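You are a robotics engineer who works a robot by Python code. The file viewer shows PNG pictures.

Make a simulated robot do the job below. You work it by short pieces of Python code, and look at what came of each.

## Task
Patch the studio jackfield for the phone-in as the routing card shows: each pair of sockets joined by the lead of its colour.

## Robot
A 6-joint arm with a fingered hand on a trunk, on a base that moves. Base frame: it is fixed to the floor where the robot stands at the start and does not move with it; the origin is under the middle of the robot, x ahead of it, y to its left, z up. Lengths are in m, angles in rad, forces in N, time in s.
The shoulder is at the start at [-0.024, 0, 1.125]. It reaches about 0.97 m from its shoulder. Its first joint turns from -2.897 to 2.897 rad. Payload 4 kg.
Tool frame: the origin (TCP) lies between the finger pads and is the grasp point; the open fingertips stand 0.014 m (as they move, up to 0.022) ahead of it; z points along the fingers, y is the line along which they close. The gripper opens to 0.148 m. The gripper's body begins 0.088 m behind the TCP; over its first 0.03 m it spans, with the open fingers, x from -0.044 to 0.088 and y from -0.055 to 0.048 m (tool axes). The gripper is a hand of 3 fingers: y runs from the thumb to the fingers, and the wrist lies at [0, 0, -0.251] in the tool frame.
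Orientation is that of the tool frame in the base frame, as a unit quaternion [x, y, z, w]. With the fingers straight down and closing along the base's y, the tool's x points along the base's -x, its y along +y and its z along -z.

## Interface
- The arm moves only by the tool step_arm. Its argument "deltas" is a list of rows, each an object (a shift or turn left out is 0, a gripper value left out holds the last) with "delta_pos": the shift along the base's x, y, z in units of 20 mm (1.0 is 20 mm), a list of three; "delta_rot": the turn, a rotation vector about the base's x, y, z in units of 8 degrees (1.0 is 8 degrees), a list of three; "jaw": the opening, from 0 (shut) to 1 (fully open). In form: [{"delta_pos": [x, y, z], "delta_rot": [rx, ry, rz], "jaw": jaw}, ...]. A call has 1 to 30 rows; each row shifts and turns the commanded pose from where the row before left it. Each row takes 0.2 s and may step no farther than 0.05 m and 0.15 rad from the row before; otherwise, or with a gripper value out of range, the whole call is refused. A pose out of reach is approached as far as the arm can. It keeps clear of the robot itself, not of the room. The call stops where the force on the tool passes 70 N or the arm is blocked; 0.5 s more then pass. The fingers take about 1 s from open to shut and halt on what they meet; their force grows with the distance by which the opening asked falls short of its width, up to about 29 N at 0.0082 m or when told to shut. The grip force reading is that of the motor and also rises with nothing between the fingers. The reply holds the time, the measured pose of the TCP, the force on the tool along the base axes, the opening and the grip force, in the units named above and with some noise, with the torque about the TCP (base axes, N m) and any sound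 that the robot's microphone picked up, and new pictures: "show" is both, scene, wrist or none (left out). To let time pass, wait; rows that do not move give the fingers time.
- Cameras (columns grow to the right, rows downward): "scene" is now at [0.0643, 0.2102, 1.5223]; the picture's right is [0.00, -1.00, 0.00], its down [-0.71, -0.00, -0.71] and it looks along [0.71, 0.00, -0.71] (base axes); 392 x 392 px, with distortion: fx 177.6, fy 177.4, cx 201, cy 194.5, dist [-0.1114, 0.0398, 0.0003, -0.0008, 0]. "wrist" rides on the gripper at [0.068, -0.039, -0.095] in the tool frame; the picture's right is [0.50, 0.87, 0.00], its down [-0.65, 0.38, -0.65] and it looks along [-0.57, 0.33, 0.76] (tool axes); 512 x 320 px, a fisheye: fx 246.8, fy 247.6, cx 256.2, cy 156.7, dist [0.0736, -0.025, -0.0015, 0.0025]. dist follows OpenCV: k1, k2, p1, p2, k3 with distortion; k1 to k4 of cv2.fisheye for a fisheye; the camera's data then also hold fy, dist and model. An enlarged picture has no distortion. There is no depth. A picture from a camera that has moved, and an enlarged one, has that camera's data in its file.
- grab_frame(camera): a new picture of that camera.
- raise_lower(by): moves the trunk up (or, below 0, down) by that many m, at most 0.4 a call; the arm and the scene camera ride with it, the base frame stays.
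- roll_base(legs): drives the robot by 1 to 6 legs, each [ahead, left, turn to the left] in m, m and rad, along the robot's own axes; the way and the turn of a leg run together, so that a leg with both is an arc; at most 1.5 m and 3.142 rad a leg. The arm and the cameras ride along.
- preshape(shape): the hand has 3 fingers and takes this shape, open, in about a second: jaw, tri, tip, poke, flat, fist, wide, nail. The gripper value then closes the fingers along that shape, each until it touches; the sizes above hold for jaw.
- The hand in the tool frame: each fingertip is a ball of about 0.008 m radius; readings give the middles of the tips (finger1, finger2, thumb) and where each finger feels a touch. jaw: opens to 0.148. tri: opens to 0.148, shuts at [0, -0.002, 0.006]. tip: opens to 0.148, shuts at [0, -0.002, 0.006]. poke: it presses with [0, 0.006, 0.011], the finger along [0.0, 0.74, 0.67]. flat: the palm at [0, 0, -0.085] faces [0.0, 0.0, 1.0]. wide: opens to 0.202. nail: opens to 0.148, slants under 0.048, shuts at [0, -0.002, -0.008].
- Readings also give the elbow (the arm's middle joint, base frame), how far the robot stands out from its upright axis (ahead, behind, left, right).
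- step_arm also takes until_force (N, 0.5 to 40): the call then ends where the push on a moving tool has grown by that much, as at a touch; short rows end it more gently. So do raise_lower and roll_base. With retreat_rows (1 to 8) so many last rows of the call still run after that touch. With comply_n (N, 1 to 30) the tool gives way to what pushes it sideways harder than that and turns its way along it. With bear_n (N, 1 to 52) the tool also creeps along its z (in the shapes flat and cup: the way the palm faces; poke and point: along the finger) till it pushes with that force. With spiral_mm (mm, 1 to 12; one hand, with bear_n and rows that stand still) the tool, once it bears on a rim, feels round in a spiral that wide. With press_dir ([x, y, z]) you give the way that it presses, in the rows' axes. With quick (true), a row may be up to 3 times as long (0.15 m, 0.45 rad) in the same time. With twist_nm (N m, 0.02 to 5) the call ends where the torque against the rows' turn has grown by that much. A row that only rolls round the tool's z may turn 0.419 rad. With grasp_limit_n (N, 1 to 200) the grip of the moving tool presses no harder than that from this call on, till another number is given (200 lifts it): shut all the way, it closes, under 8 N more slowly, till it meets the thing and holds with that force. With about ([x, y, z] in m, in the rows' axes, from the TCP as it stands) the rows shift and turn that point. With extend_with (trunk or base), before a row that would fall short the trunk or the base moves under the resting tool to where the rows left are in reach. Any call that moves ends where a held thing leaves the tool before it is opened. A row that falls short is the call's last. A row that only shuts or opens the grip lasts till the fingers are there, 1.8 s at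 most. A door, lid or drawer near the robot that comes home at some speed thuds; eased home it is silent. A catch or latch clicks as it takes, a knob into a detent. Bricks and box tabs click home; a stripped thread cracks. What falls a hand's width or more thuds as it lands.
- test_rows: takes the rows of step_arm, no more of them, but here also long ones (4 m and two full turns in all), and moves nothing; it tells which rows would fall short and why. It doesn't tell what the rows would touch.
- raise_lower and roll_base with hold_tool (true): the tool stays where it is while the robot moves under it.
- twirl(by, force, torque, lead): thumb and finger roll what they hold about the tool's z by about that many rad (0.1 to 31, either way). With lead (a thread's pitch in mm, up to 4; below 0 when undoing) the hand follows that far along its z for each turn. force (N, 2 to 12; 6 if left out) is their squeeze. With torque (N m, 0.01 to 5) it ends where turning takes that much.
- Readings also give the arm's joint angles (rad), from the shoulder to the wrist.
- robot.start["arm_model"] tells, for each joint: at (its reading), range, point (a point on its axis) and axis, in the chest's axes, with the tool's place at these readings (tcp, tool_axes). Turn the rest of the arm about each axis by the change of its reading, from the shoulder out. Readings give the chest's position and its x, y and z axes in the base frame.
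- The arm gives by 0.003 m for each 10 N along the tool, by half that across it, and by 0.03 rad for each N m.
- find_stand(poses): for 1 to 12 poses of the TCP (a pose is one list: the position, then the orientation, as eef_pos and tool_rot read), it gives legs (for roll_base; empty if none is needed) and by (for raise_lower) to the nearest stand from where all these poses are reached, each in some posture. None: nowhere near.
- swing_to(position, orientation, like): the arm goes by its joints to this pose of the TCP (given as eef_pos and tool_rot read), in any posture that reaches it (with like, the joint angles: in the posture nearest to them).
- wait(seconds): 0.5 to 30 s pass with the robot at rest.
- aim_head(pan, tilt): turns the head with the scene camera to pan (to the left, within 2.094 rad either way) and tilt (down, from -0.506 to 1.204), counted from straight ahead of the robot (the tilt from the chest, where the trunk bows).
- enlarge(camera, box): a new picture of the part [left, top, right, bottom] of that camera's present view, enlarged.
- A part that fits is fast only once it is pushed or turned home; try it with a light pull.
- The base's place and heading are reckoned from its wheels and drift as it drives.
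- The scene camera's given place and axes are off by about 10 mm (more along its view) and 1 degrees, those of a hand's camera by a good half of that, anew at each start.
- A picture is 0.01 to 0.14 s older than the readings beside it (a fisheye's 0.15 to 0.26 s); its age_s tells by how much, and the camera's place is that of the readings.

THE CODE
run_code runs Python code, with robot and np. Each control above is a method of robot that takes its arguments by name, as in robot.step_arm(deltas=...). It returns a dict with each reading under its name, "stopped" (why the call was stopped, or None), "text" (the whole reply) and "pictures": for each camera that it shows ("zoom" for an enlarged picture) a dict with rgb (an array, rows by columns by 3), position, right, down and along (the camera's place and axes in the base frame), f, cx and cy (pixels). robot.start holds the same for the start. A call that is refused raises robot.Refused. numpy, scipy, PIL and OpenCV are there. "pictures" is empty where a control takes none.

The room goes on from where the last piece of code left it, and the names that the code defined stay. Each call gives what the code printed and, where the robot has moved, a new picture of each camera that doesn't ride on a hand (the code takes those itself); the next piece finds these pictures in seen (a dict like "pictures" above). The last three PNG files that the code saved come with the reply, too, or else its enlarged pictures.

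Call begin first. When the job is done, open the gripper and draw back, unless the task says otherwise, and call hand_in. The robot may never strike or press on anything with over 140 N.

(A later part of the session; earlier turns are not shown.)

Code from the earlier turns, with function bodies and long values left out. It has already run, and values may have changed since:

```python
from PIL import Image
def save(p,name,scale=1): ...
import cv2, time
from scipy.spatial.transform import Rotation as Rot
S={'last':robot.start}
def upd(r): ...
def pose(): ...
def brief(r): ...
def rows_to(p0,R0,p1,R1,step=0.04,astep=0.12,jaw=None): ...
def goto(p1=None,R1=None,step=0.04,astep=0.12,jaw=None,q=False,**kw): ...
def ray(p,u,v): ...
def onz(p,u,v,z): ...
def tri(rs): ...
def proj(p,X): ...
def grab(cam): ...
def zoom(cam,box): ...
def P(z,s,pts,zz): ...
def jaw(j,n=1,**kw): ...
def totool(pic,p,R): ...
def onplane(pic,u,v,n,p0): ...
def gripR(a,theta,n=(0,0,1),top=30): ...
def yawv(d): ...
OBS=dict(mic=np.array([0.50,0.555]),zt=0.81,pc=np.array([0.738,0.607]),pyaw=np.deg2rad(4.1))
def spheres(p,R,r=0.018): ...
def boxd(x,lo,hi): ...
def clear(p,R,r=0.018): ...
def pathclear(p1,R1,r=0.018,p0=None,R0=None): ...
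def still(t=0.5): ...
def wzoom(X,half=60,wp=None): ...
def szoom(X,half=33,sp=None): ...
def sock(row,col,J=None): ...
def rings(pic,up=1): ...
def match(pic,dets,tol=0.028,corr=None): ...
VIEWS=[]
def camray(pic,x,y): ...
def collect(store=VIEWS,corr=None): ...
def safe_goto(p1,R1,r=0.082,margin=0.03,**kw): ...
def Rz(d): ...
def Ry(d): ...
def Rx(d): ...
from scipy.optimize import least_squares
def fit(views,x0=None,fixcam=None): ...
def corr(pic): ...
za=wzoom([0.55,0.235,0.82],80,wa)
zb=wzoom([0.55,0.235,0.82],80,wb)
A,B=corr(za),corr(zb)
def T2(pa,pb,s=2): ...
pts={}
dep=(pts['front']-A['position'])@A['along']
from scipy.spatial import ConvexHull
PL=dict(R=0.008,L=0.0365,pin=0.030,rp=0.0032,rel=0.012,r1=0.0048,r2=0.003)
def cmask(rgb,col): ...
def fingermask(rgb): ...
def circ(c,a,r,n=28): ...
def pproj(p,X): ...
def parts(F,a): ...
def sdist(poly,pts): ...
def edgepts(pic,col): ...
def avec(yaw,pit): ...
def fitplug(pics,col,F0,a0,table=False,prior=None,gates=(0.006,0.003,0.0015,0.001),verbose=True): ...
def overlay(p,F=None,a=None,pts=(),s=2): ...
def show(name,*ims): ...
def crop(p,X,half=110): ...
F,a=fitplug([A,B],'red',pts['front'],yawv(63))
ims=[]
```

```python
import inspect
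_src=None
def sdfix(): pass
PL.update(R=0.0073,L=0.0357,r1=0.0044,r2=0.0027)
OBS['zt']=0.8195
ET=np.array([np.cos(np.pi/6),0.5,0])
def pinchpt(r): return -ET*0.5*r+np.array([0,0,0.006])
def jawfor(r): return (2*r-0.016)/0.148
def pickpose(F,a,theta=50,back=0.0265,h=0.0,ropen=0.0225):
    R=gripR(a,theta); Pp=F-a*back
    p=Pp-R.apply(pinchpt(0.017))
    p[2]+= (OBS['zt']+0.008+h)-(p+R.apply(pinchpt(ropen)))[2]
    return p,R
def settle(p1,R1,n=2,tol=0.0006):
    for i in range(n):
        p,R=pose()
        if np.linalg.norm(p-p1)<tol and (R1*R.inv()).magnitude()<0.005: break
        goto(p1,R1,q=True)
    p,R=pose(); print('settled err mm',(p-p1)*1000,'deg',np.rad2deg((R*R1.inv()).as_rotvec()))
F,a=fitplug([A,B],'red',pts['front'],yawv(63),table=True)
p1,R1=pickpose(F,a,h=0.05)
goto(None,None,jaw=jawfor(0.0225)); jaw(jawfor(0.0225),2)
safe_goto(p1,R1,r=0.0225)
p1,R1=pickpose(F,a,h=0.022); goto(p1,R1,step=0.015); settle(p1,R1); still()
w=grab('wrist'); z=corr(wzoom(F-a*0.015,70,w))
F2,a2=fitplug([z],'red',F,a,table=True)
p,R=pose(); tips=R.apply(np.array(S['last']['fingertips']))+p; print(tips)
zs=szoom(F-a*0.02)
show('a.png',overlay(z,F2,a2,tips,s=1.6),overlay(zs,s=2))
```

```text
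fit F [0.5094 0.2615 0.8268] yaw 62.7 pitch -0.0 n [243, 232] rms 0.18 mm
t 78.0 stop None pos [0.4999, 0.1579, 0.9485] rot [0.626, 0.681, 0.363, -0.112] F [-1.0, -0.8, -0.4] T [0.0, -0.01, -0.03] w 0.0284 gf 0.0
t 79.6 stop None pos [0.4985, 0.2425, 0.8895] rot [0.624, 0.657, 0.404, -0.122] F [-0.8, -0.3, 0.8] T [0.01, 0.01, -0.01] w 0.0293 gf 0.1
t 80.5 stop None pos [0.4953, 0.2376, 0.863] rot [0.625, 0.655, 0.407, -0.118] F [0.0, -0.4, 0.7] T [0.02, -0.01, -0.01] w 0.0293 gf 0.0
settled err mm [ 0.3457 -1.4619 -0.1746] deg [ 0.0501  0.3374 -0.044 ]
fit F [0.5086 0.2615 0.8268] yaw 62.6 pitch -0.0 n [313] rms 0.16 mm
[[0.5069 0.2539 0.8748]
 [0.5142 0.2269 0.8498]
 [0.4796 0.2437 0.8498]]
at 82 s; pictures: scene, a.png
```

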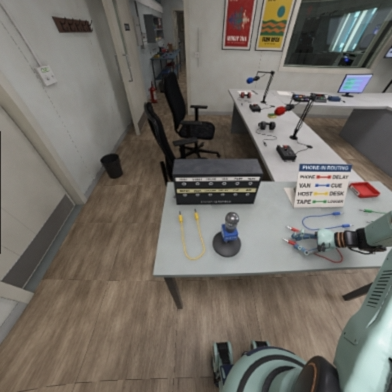

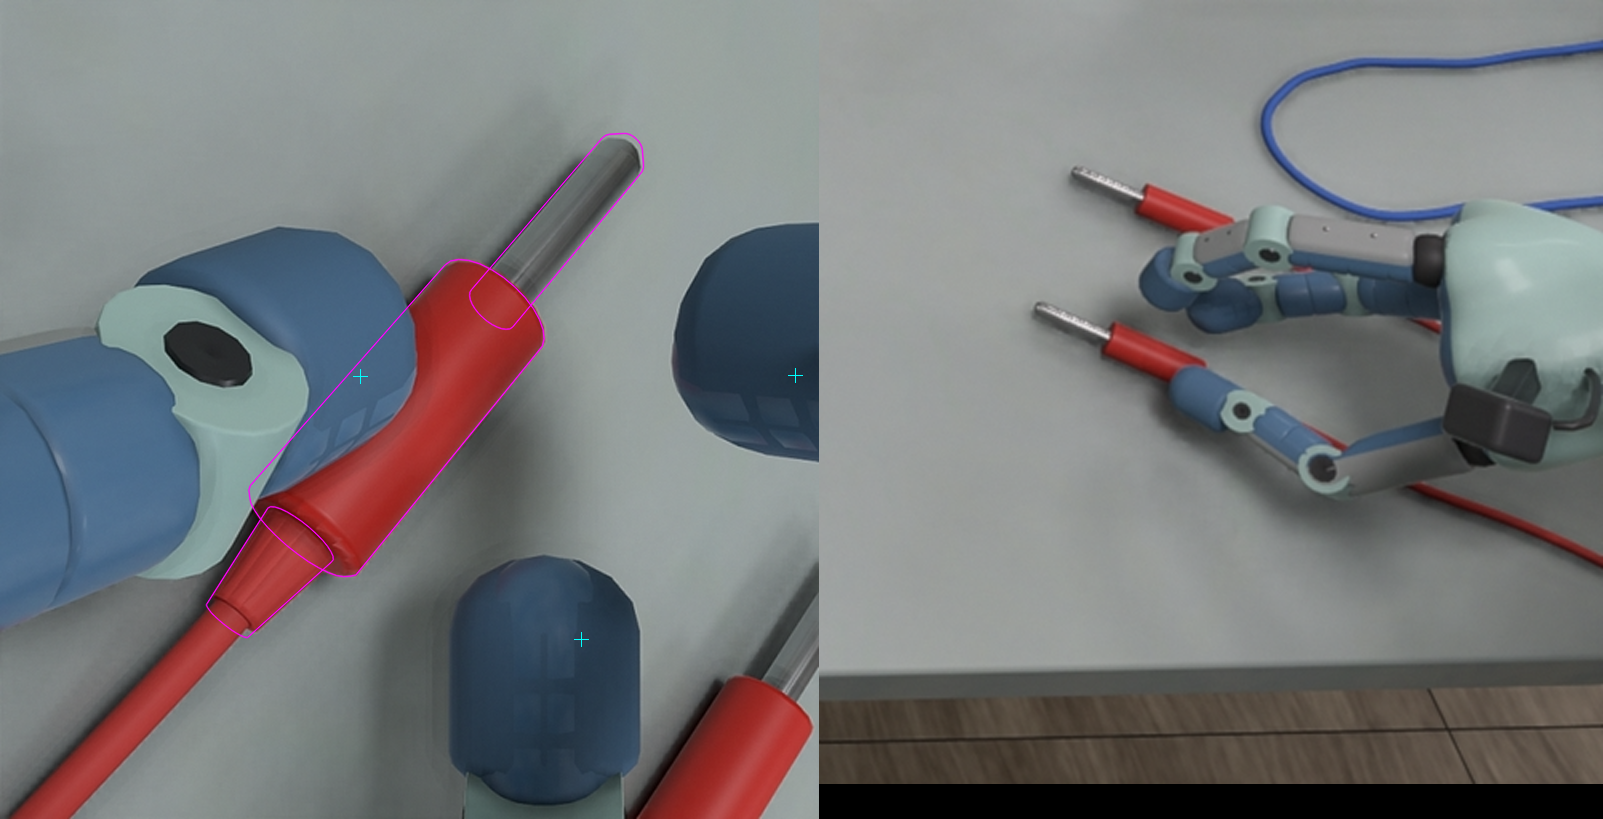

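```python
r=still(); p,R=pose(); w=grab('wrist'); print(r['fingertips'])
wt=totool(w,p,R); print({k:v for k,v in wt.items() if k!='rgb'})
z=zoom('wrist',[176,77,336,237]); zt_=totool(z,p,R); print({k:v for k,v in zt_.items() if k!='rgb'})
tips=np.array(r['fingertips'])
im=overlay(zt_,s=2)
for q,colr in ((zt_,(255,255,0)),(corr(zt_),(0,255,255))):
    for t in tips:
        c=(pproj(q,t)[0]+.5)*2-.5; rad=0.008/((t-q['position'])@q['along'])*q['f']*2
        cv2.circle(im,(int(c[0]),int(c[1])),int(rad),colr,1,cv2.LINE_AA)
show('a.png',im); save(w,'b.png',2); print(proj(wt,tips)*2)
```

```text
[[0.0189, 0.0112, 0.0062], [-0.0187, 0.0114, 0.0064], [-0.0001, -0.0222, 0.0058]]
{'position': array([ 0.0657, -0.0413, -0.0922]), 'right': array([ 0.4998,  0.8662, -0.0004]), 'down': array([-0.6539,  0.377 , -0.6559]), 'along': array([-0.5679,  0.3282,  0.7548]), 'f': 246.8, 'cx': 256.2, 'cy': 156.7, 'fy': 247.6, 'dist': array([ 0.0736, -0.025 , -0.0015,  0.0025]), 'model': 'fisheye', 'age_s': 0.151}
{'position': array([ 0.0657, -0.0413, -0.0922]), 'right': array([ 0.4998,  0.8662, -0.0004]), 'down': array([-0.6539,  0.377 , -0.6559]), 'along': array([-0.5679,  0.3282,  0.7548]), 'f': 745.3, 'cx': 256.3, 'cy': 254.7, 'age_s': 0.151}
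[[603.1125 254.8424]
 [524.2487 350.1687]
 [443.9813 254.766 ]]
at 83 s; pictures: scene, a.png, b.png
```

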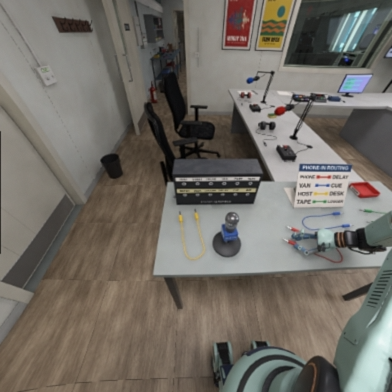

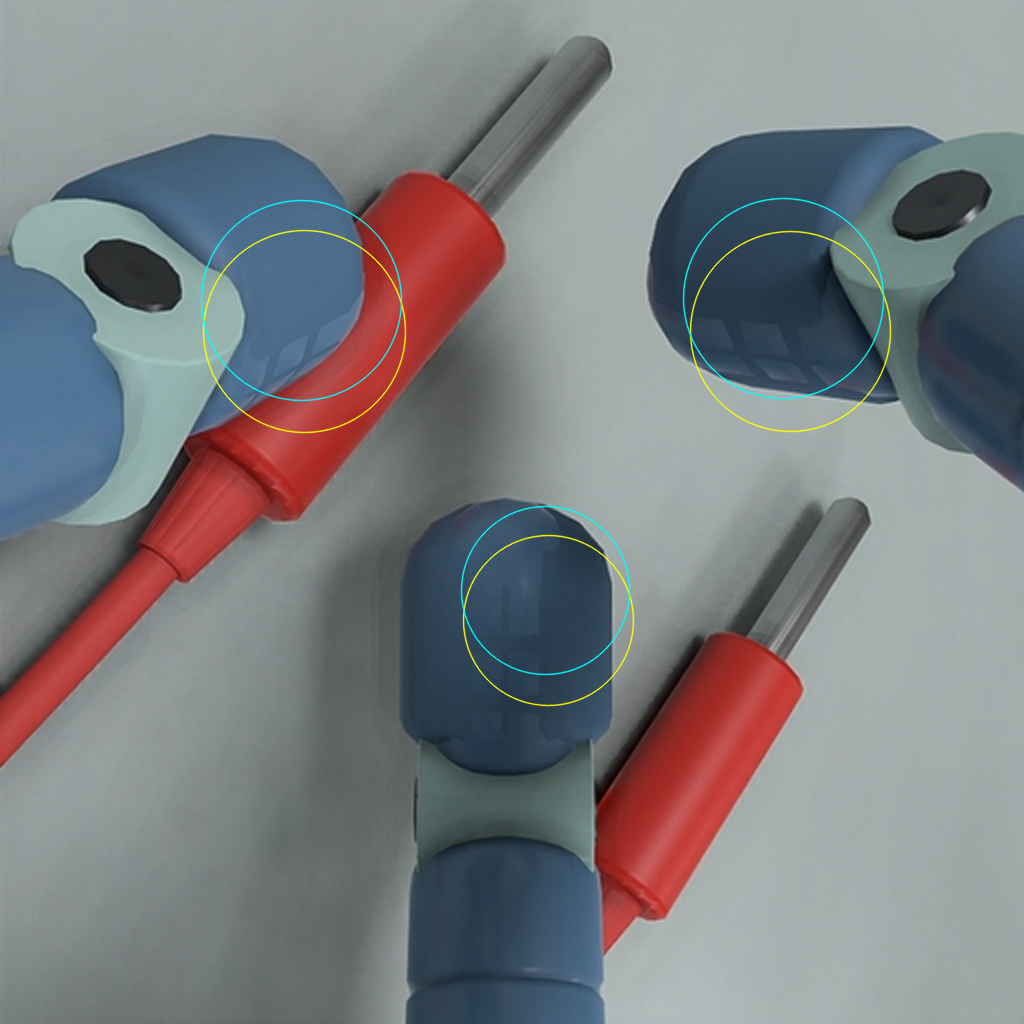

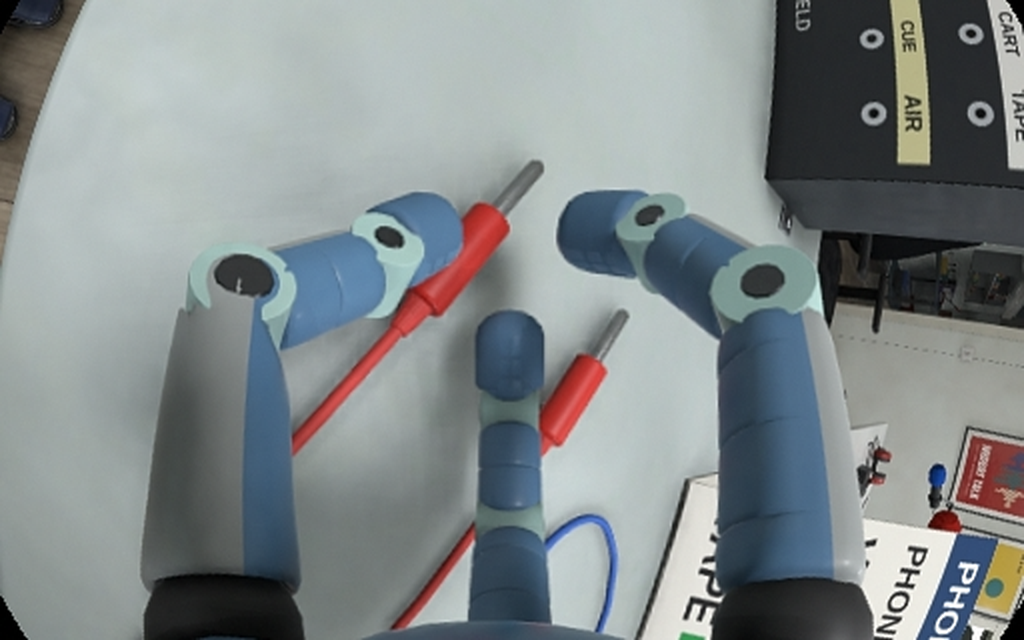

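```python
w0=robot.start['pictures'].get('wrist',None)
CT=np.array([0.068,-0.039,-0.095])
_al=np.array([-0.5675,0.3276,0.7554]); _al/=np.linalg.norm(_al); _ri=np.array([0.5,0.8660254,0]); _ri-= _al*(_ri@_al); _ri/=np.linalg.norm(_ri)
CR=np.stack([_ri,np.cross(_al,_ri),_al],1)
def campose(w=None):
    w=w or grab('wrist'); Rc=np.stack([w['right'],w['down'],w['along']],1)
    R=Rot.from_matrix(Rc@CR.T); return np.array(w['position'])-R.apply(CT),R
def step(d=(0,0,0),rv=(0,0,0),n=1,**kw):
    row={'delta_pos':(np.array(d,float)/n/0.02).tolist(),'delta_rot':(np.array(rv,float)/n/np.deg2rad(8)).tolist()}
    return upd(robot.step_arm(deltas=[row]*n,**kw))
pc0,Rc0=campose(); pe0,Re0=pose(); tot=np.zeros(3)
print('diff',(pe0-pc0)*1000,np.rad2deg((Re0*Rc0.inv()).as_rotvec()))
for d in [(0,0,.005),(0.005,0,0),(0,0.005,0),(0,0,0.005),(-0.005,0,0),(0,-0.005,0),(0.001,0,0),(-0.001,0,0),(0,0,-0.01)]:
    step(d); still(); tot+=d; pc,Rc=campose(); pe,Re=pose()
    print(d,'cam',(pc-pc0-tot)*1000,'eef',(pe-pc0-tot)*1000,'rot',np.rad2deg((Rc*Rc0.inv()).as_rotvec()).round(2),np.rad2deg((Re*Rc0.inv()).as_rotvec()).round(2))
for V in VIEWS: print((V['pose'][0]-campose(V['w'])[0])*1000)
```

```text
diff [ 0.63   -0.4231  4.1112] [0.0179 0.0258 0.0494]
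(0, 0, 0.005) cam [-0.1297  0.4907  0.6737] eef [ 0.83   -0.0231  3.2112] rot [ 0.05 -0.04  0.01] [-0.03  0.01  0.12]
(0.005, 0, 0) cam [ 0.9353 -0.1555  0.6278] eef [ 0.53   -0.0231  2.6112] rot [ 0.11 -0.15 -0.02] [-0.14 -0.08 -0.12]
(0, 0.005, 0) cam [-0.259  -1.1764  0.4504] eef [ 1.73   -0.7231  2.6112] rot [-0.01  0.03  0.03] [-0.07 -0.   -0.07]
(0, 0, 0.005) cam [-1.2093  0.2462  0.8865] eef [ 0.03   -0.2231  1.9112] rot [ 0.04 -0.06 -0.01] [-0.1  -0.06  0.07]
(-0.005, 0, 0) cam [ 1.4147 -0.2847  0.0395] eef [0.23   0.3769 2.3112] rot [ 0.08 -0.02  0.06] [-0.07 -0.   -0.07]
(0, -0.005, 0) cam [-0.4254  1.4873 -0.1997] eef [1.43   0.1769 3.0112] rot [0.1  0.01 0.02] [-0.15  0.07  0.21]
(0.001, 0, 0) cam [ 0.8604 -0.8059  1.5762] eef [ 2.03   -0.1231  2.4112] rot [0.04 0.02 0.02] [-0.14 -0.08 -0.12]
(-0.001, 0, 0) cam [ 0.2521 -0.3145  0.18  ] eef [ 0.73   -0.9231  2.6112] rot [ 0.14  0.03 -0.03] [-0.14 -0.08 -0.12]
(0, 0, -0.01) cam [-1.4595  0.8848  1.2587] eef [ 0.13   -0.6231  2.3112] rot [ 0.03 -0.04  0.1 ] [ 0.02 -0.12 -0.01]
[-0.3255  2.0654  1.0224]
[-1.2462 -1.3461  2.2092]
[ 2.1443 -0.4194  1.7288]
[ 0.3484 -0.2514  3.1035]
[-0.6902  0.3679  2.4026]
[1.1855 0.7732 0.8747]
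[ 1.0072 -0.2258  1.0046]
[ 1.3826 -0.3868  3.6564]
[-0.5937  1.8414  1.5907]
at 92 s; pictures: scene
```

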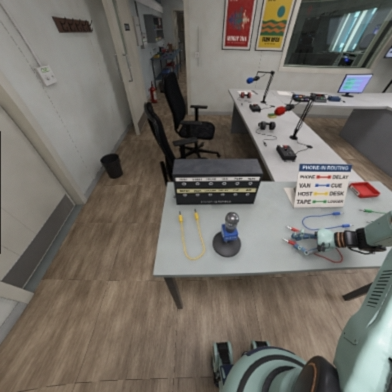

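```python
def moverel(p0,R0,p1,R1,step_=0.015,astep=0.1,**kw):
    rows=rows_to(p0,R0,p1,R1,step_,astep)
    for i in range(0,len(rows),30):
        r=upd(robot.step_arm(deltas=rows[i:i+30],**kw))
        if r['stopped']: break
    return r
def lookplug(col,F,a,half=70,**kw):
    still(); w=grab('wrist'); z=wzoom(F-a*0.015,half,w); p,R=campose(z); z=corr(z)
    F,a=fitplug([z],col,F,a,**kw); return F,a,z,p,R
def tipsw(p,R): return R.apply(np.array(S['last']['fingertips']))+p
F,a,z,p,R=lookplug('red',F2,a2,table=True)
p1,R1=pickpose(F,a,h=0.012); print('move',(p1-p)*1000); moverel(p,R,p1,R1)
F,a,z,p,R=lookplug('red',F,a,table=True)
p1,R1=pickpose(F,a,h=0.012); print('left',(p1-p)*1000); moverel(p,R,p1,R1)
r=step((0,0,-0.016),n=8,until_force=3); print(r['text'])
F,a,z,p,R=lookplug('red',F,a,table=True); print(tipsw(p,R), S['last'].get('mean force'))
show('a.png',overlay(z,F,a,tipsw(p,R),s=1.6),overlay(szoom(F-a*0.02),s=2))
```

```text
fit F [0.5078 0.2624 0.8268] yaw 62.6 pitch -0.0 n [307] rms 0.16 mm
move [ 0.1094  0.9964 -7.1757]
fit F [0.508  0.2606 0.8268] yaw 62.5 pitch -0.0 n [353] rms 0.16 mm
left [0.0035 0.7177 1.0756]
clock: 96.4
eef_pos: [0.4999, 0.2388, 0.8418]
tool_rot: [0.625, 0.656, 0.407, -0.118]
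force: [0.0, 0.0, 1.2]
wrist_torque: [0.0, 0.06, -0.02]
width: 0.0292
grip_force: 0.1
shape: jaw
fingertips: [[0.0189, 0.0112, 0.0062], [-0.0187, 0.0114, 0.0064], [-0.0001, -0.0222, 0.0058]]
touch: [-, -, [-0.0048, -0.0246, 0.0144]]
joint angles: [0.791, 0.92, 0.0, 1.649, 1.077, 1.141, -1.611]
elbow: [0.285, 0.2188, 1.2903]
joints allow a turn about the tool's z of: [4.538, -1.396]
trunk travel left (down, up): [-0.275, 0.042]
robot x, y, heading: [0.0462, 0.4312, 0.06]
stands out: [0.474, 0.278, 0.335, 0.445]
chest position: [-0.0067, 0.4296, 1.1287]
chest axes: [[0.9898, 0.0534, -0.1322], [-0.0539, 0.9985, 0.0], [0.132, 0.0071, 0.9912]]
head pan, tilt: [-0.002, 0.787]
stopped in row 8: the force on the tool changed by as much as was asked; the commanded pose now lies on the row's line, as far along as the tool got
fit F [0.5111 0.2604 0.8268] yaw 62.6 pitch -0.0 n [247] rms 0.25 mm
[[0.508  0.2539 0.8544]
 [0.5154 0.2268 0.8294]
 [0.4809 0.2436 0.8292]] [0.49, -0.06, 1.11]
at 97 s; pictures: scene, a.png
```

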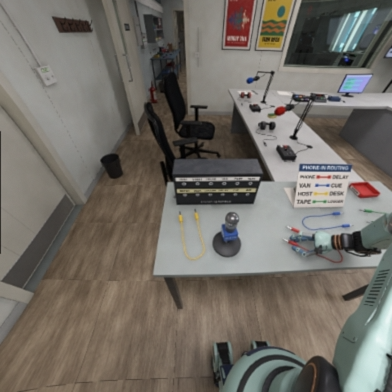

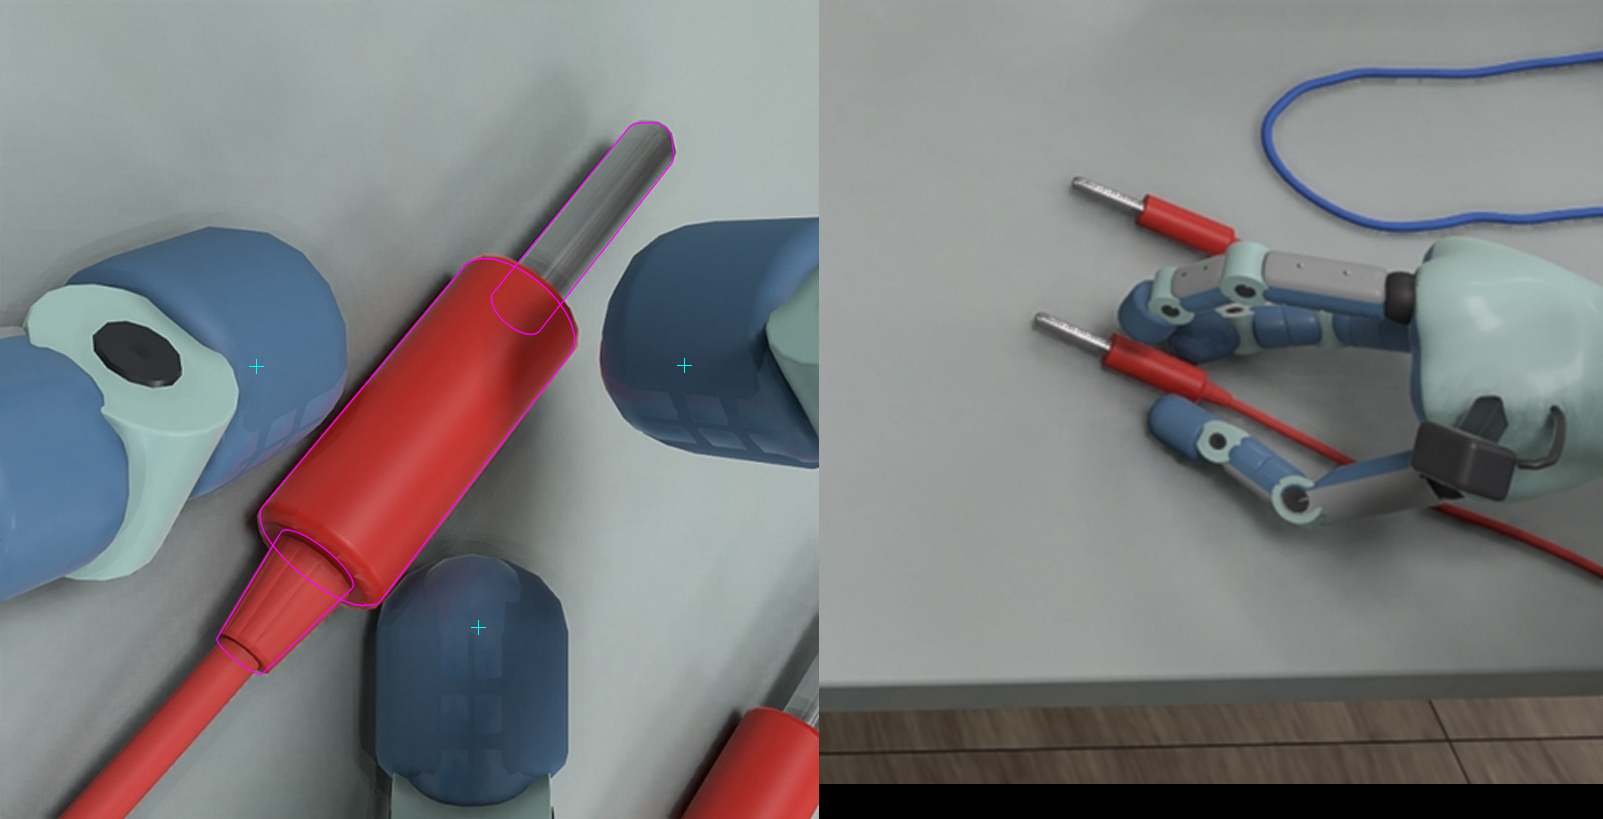

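```python
r=jaw(0.0,1,grasp_limit_n=8); print(r['text'])
F,a,z,p,R=lookplug('red',F,a,table=True); print(tipsw(p,R), S['last'].get('mean force'),S['last']['fingertips'],S['last'].get('touch'),S['last']['grip_force'])
show('a.png',overlay(z,F,a,tipsw(p,R),s=1.6),overlay(szoom(F-a*0.02),s=2))
```

```text
clock: 98.2
eef_pos: [0.4998, 0.2389, 0.8416]
tool_rot: [0.625, 0.656, 0.407, -0.117]
force: [-0.4, 0.1, -1.5]
mean force: [-0.25, -0.08, 0.2]
wrist_torque: [0.0, 0.01, 0.02]
width: 0.0096
grip_force: 4.3
shape: jaw
fingertips: [[0.0042, 0.0028, 0.0042], [-0.0142, 0.0094, 0.0068], [0.0, -0.0142, 0.0059]]
touch: [-, [-0.0118, 0.0013, 0.0071], [-0.0046, -0.0101, 0.0085]]
joint angles: [0.789, 0.92, 0.0, 1.649, 1.079, 1.141, -1.613]
elbow: [0.285, 0.2188, 1.2903]
joints allow a turn about the tool's z of: [4.538, -1.396]
trunk travel left (down, up): [-0.275, 0.042]
robot x, y, heading: [0.0462, 0.4312, 0.06]
stands out: [0.471, 0.278, 0.335, 0.445]
chest position: [-0.0066, 0.4296, 1.1287]
chest axes: [[0.9898, 0.0535, -0.1322], [-0.0539, 0.9985, 0.0], [0.132, 0.0071, 0.9912]]
head pan, tilt: [-0.002, 0.787]
fit F [0.5121 0.2605 0.8268] yaw 64.4 pitch -0.0 n [209] rms 0.32 mm
[[0.5011 0.2432 0.8425]
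 [0.5126 0.2303 0.8321]
 [0.4903 0.2428 0.833 ]] [-0.36, 0.32, 0.47] [[0.0046, 0.0016, 0.0039], [-0.0138, 0.0095, 0.0058], [0.0001, -0.012, 0.0059]] [[0.0005, 0.001, 0.0105], [-0.0107, 0.0026, 0.0078], [-0.0037, -0.0077, 0.0065]] 5.7
at 99 s; pictures: scene, a.png
```

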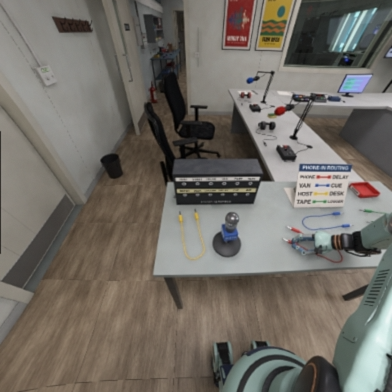

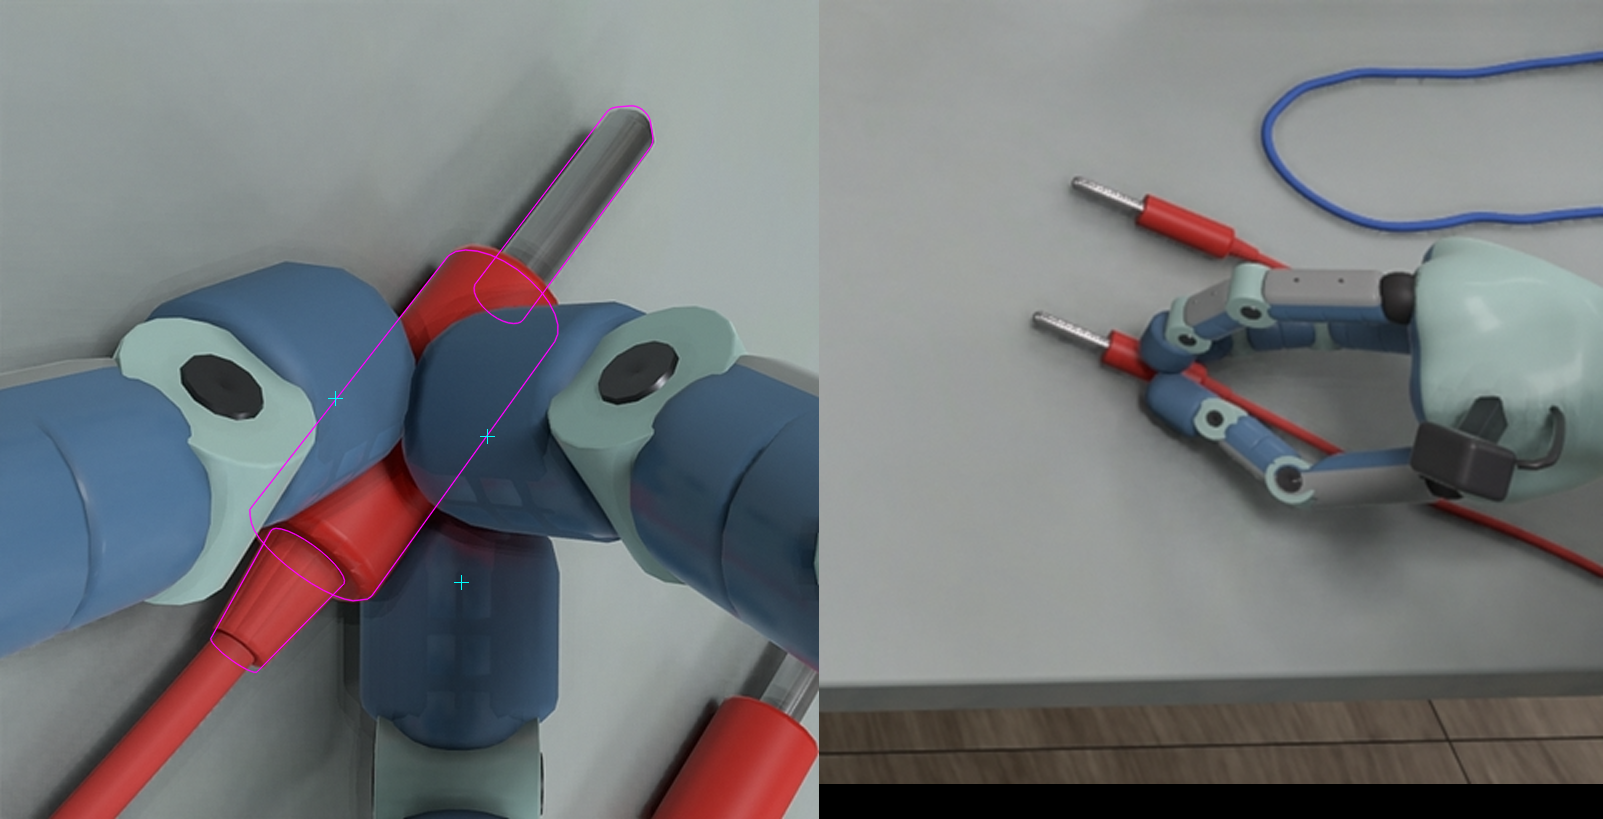

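```python
r=step((0,0,0.006),n=3); brief(r); print(r['fingertips'],r.get('touch'))
F1,a1,z,p,R=lookplug('red',F+[0,0,0.003],a); print(tipsw(p,R), S['last'].get('mean force'),S['last']['fingertips'],S['last'].get('touch'),S['last']['grip_force'])
show('a.png',overlay(z,F1,a1,tipsw(p,R),s=1.6),overlay(szoom(F-a*0.02),s=2))
```

```text
t 99.7 stop None pos [0.498, 0.2399, 0.8472] rot [0.625, 0.656, 0.407, -0.118] F [0.2, 0.1, -1.0] T [-0.02, 0.01, 0.0] w 0.008 gf 6.2
[[0.0026, 0.0023, 0.0037], [-0.0117, 0.0091, 0.0066], [0.0001, -0.012, 0.0059]] [[0.0003, -0.0012, 0.009], [-0.0109, 0.0032, 0.0066], [-0.0031, -0.0078, 0.0072]]
fit F [0.4259 0.2536 0.9378] yaw 251.2 pitch 194.3 n [202] rms 0.00 mm
[[0.5009 0.244  0.8459]
 [0.5104 0.2331 0.837 ]
 [0.4895 0.2447 0.8367]] [0.22, 0.19, -0.18] [[0.0035, 0.0021, 0.0036], [-0.0121, 0.0086, 0.0052], [0.0001, -0.012, 0.0059]] [None, [-0.0109, 0.0032, 0.0066], [-0.0039, -0.0081, 0.0075]] 5.4
at 100 s; pictures: scene, a.png
```

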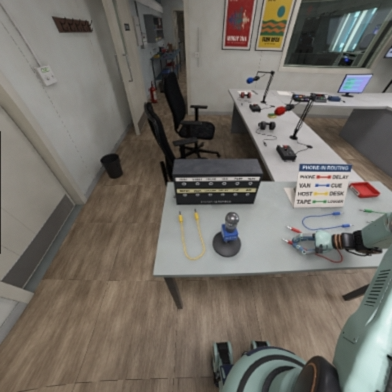

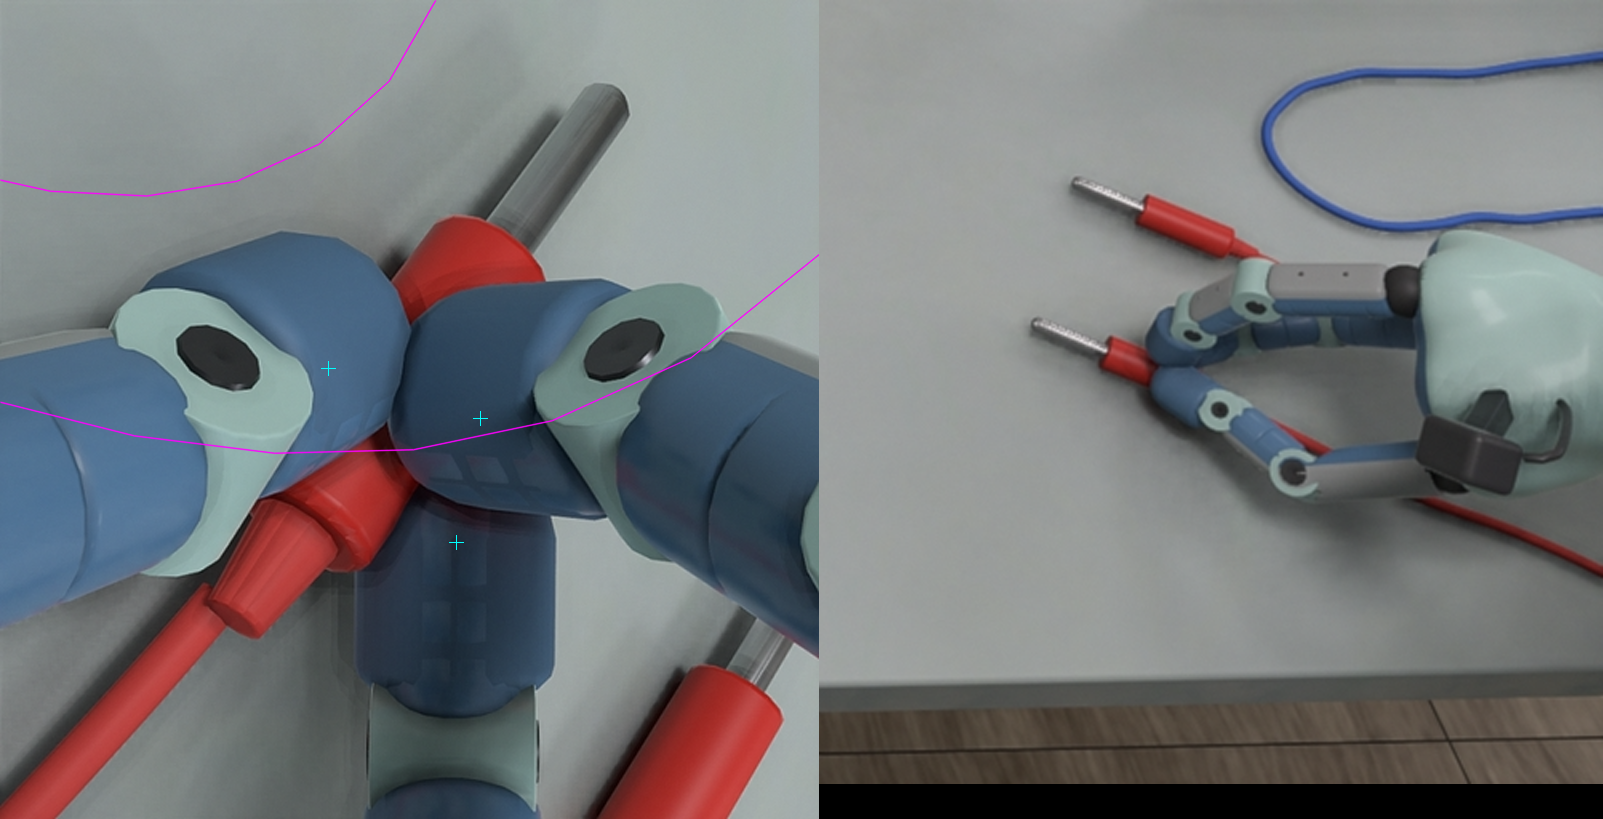

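```python
step((0,0,-0.005),n=3)
r=jaw(jawfor(0.0215),2,grasp_limit_n=200); print(r['fingertips'],r.get('touch'),r['force'])
F,a,z,p,R=lookplug('red',F,a,table=True); print(tipsw(p,R), S['last'].get('mean force'))
p1,R1=pickpose(F,a,h=0.002,ropen=0.0215); print('left',(p1-p)*1000,np.rad2deg((R1*R.inv()).as_rotvec()))
show('a.png',overlay(z,F,a,tipsw(p,R),s=1.6),overlay(szoom(F-a*0.02),s=2))
```

```text
[[0.0188, 0.0096, 0.0056], [-0.0184, 0.0094, 0.0054], [-0.0008, -0.0207, 0.0058]] None [0.2, -1.0, -0.5]
fit F [0.5073 0.2639 0.8268] yaw 66.0 pitch -0.0 n [398] rms 0.17 mm
[[0.5053 0.2554 0.8576]
 [0.5123 0.2285 0.8329]
 [0.4815 0.2448 0.8327]] [0.02, -0.01, -0.35]
left [-1.3796  1.3889 -3.3859] [-0.2554  0.3215  3.2273]
at 103 s; pictures: scene, a.png
```

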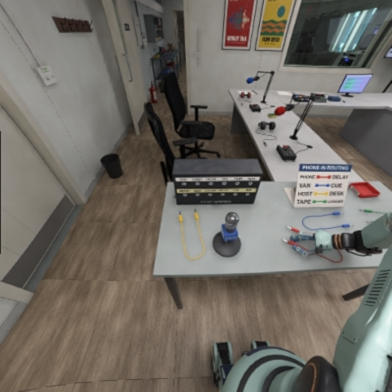

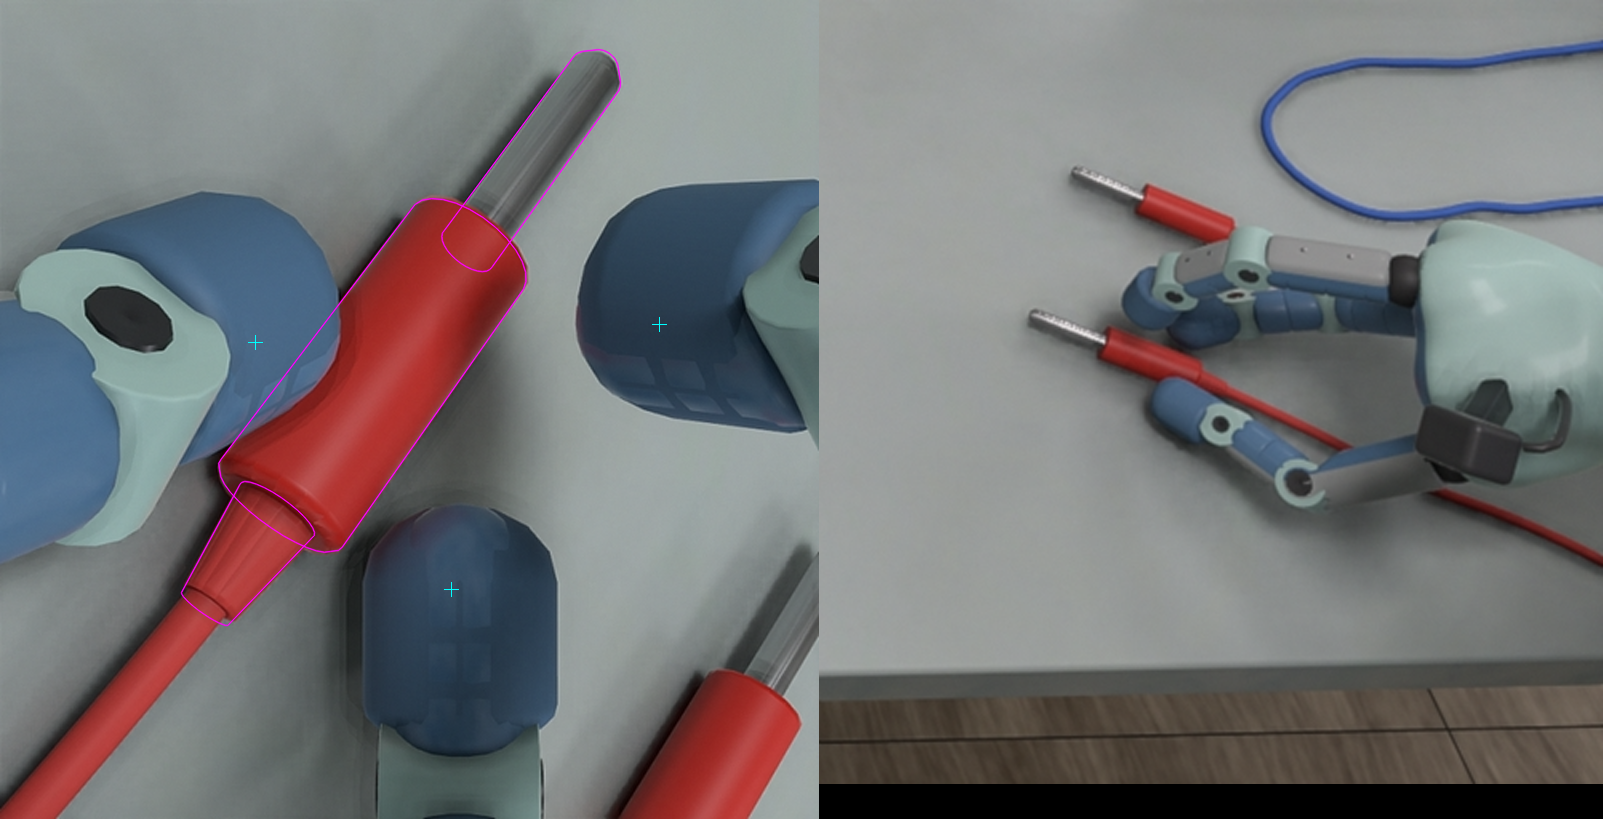

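```python
def fin(r=None):
    r=r or S['last']; t=np.array(r['fingertips'])
    print('w',r['width'],'gf',r['grip_force'],'F',r.get('mean force') or r['force'],'radii',np.hypot(t[:,0],t[:,1])*1000,'touch',r.get('touch'),'stop',r['stopped'])
p1,R1=pickpose(F,a,h=0.005,ropen=0.0215); moverel(p,R,p1,R1)
r=step((0,0,-0.008),n=8,until_force=3); fin()
r=upd(robot.step_arm(deltas=[{'delta_pos':[0,0,-0.0015/0.02],'jaw':jawfor(0.0185)},{},{}])); fin()
p,R=campose(); print(tipsw(p,R))
r=upd(robot.step_arm(deltas=[{'delta_pos':[0,0,-0.001/0.02],'jaw':jawfor(0.0155)},{},{}])); fin()
F,a,z,p,R=lookplug('red',F,a,table=True); fin(); print(tipsw(p,R))
show('a.png',overlay(z,F,a,tipsw(p,R),s=1.6),overlay(szoom(F-a*0.02),s=2))
```

```text
w 0.026 gf 0.0 F [-1.6, 0.4, 1.6] radii [21.1092 21.0618 20.7155] touch [None, None, [-0.0046, -0.0218, 0.0144]] stop stopped in row 7: the force on the tool changed by as much as was asked; the commanded pose now lies on the row's line, as far along as the tool got
w 0.0202 gf 0.0 F [0.13, -0.07, 1.23] radii [19.3205 18.8534 18.1011] touch [None, [-0.0238, 0.0082, 0.0109], [-0.0054, -0.0188, 0.0149]] stop None
[[0.5021 0.2573 0.8485]
 [0.5098 0.2326 0.827 ]
 [0.4808 0.2462 0.8276]]
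w 0.017 gf 4.4 F [0.06, -0.06, 1.32] radii [ 6.934  11.8106 13.8177] touch [None, [-0.008, 0.0029, 0.0054], [-0.0029, -0.0096, 0.0059]] stop None
fit F [0.5071 0.2653 0.8268] yaw 68.2 pitch 0.0 n [251] rms 0.20 mm
w 0.0179 gf 9.3 F [0.45, -0.08, 2.66] radii [ 9.986  14.1496 14.2032] touch [None, [-0.0103, 0.0032, 0.005], [-0.0039, -0.0099, 0.0056]] stop None
[[0.5018 0.2474 0.8433]
 [0.5099 0.2345 0.8306]
 [0.486  0.244  0.8294]]
at 108 s; pictures: scene, a.png
```

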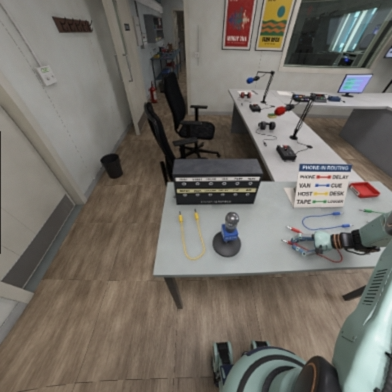

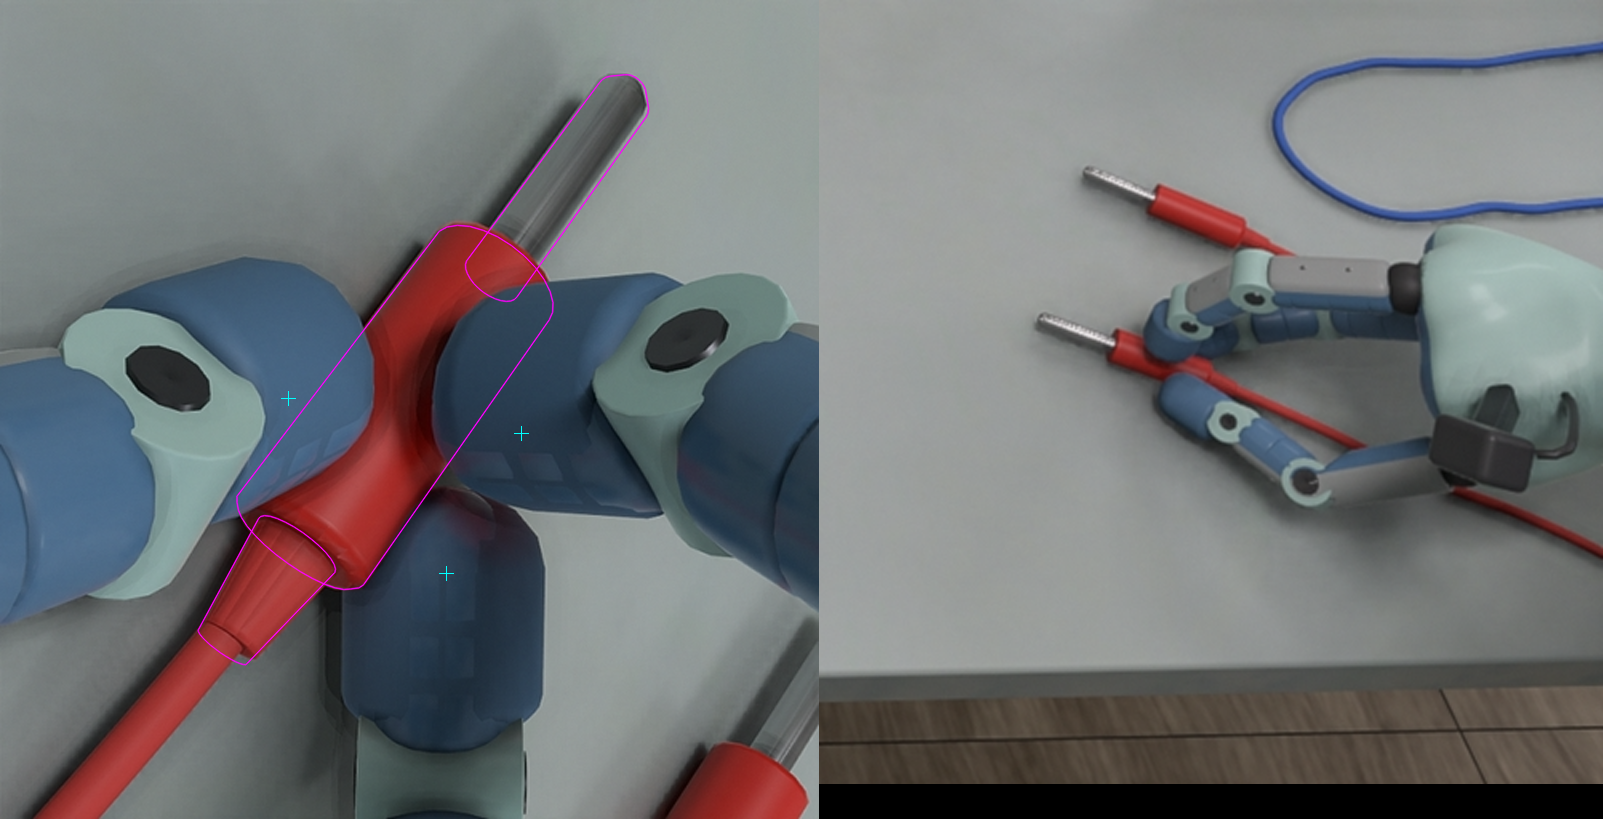

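```python
def inhand(F,a,p,R): return R.inv().apply(F-p),R.inv().apply(a)
def world(Ft,at,p,R): return R.apply(Ft)+p,R.apply(at)
def pinchprior(p,R,w=3.0):
    t=S['last'].get('touch'); tp=np.array(S['last']['fingertips'])
    M=R.apply((tp[1]+tp[2])/2)+p; lat=R.apply(np.cross([0,0,1],ET)); 
    def f(F,a):
        d=M-F; return np.array([(d@lat-(d@a)*(a@lat))*1000*w,(a@lat)*57*0.3])
    return f
Ft,at=inhand(F,a,p,R); print(Ft,at)
for dz in (0.006,0.024):
    step((0,0,dz),n=4); still(); fin()
    w=grab('wrist'); p,R=campose(w); Fw,aw=world(Ft,at,p,R); z=corr(wzoom(Fw-aw*0.008,70,w))
    F1,a1=fitplug([z],'red',Fw,aw,prior=pinchprior(p,R),gates=(0.003,0.002,0.0015,0.001)); print(inhand(F1,a1,p,R))
show('a.png',overlay(z,F1,a1,tipsw(p,R),s=1.6),overlay(szoom(F1-a*0.02),s=2))
```

```text
[0.009  0.0029 0.0271] [0.5778 0.2826 0.7657]
w 0.015 gf 3.0 F [0.21, 0.14, -0.52] radii [ 9.7944 15.2118 14.7031] touch [None, [-0.0129, 0.0, 0.0073], [-0.0045, -0.0109, 0.0065]] stop None
fit F [0.5068 0.2671 0.8299] yaw 67.3 pitch 3.1 n [229] rms 0.17 mm
(array([0.0062, 0.0026, 0.0297]), array([0.6053, 0.3177, 0.7299]))
w 0.0146 gf 0.0 F [0.24, -0.29, -0.09] radii [14.625  15.2118 15.5013] touch None stop None
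fit F [0.5131 0.2819 0.8553] yaw 65.6 pitch 8.5 n [25] rms 0.36 mm
(array([0.0213, 0.012 , 0.0352]), array([0.649 , 0.3754, 0.6618]))
at 112 s; pictures: scene, a.png
```

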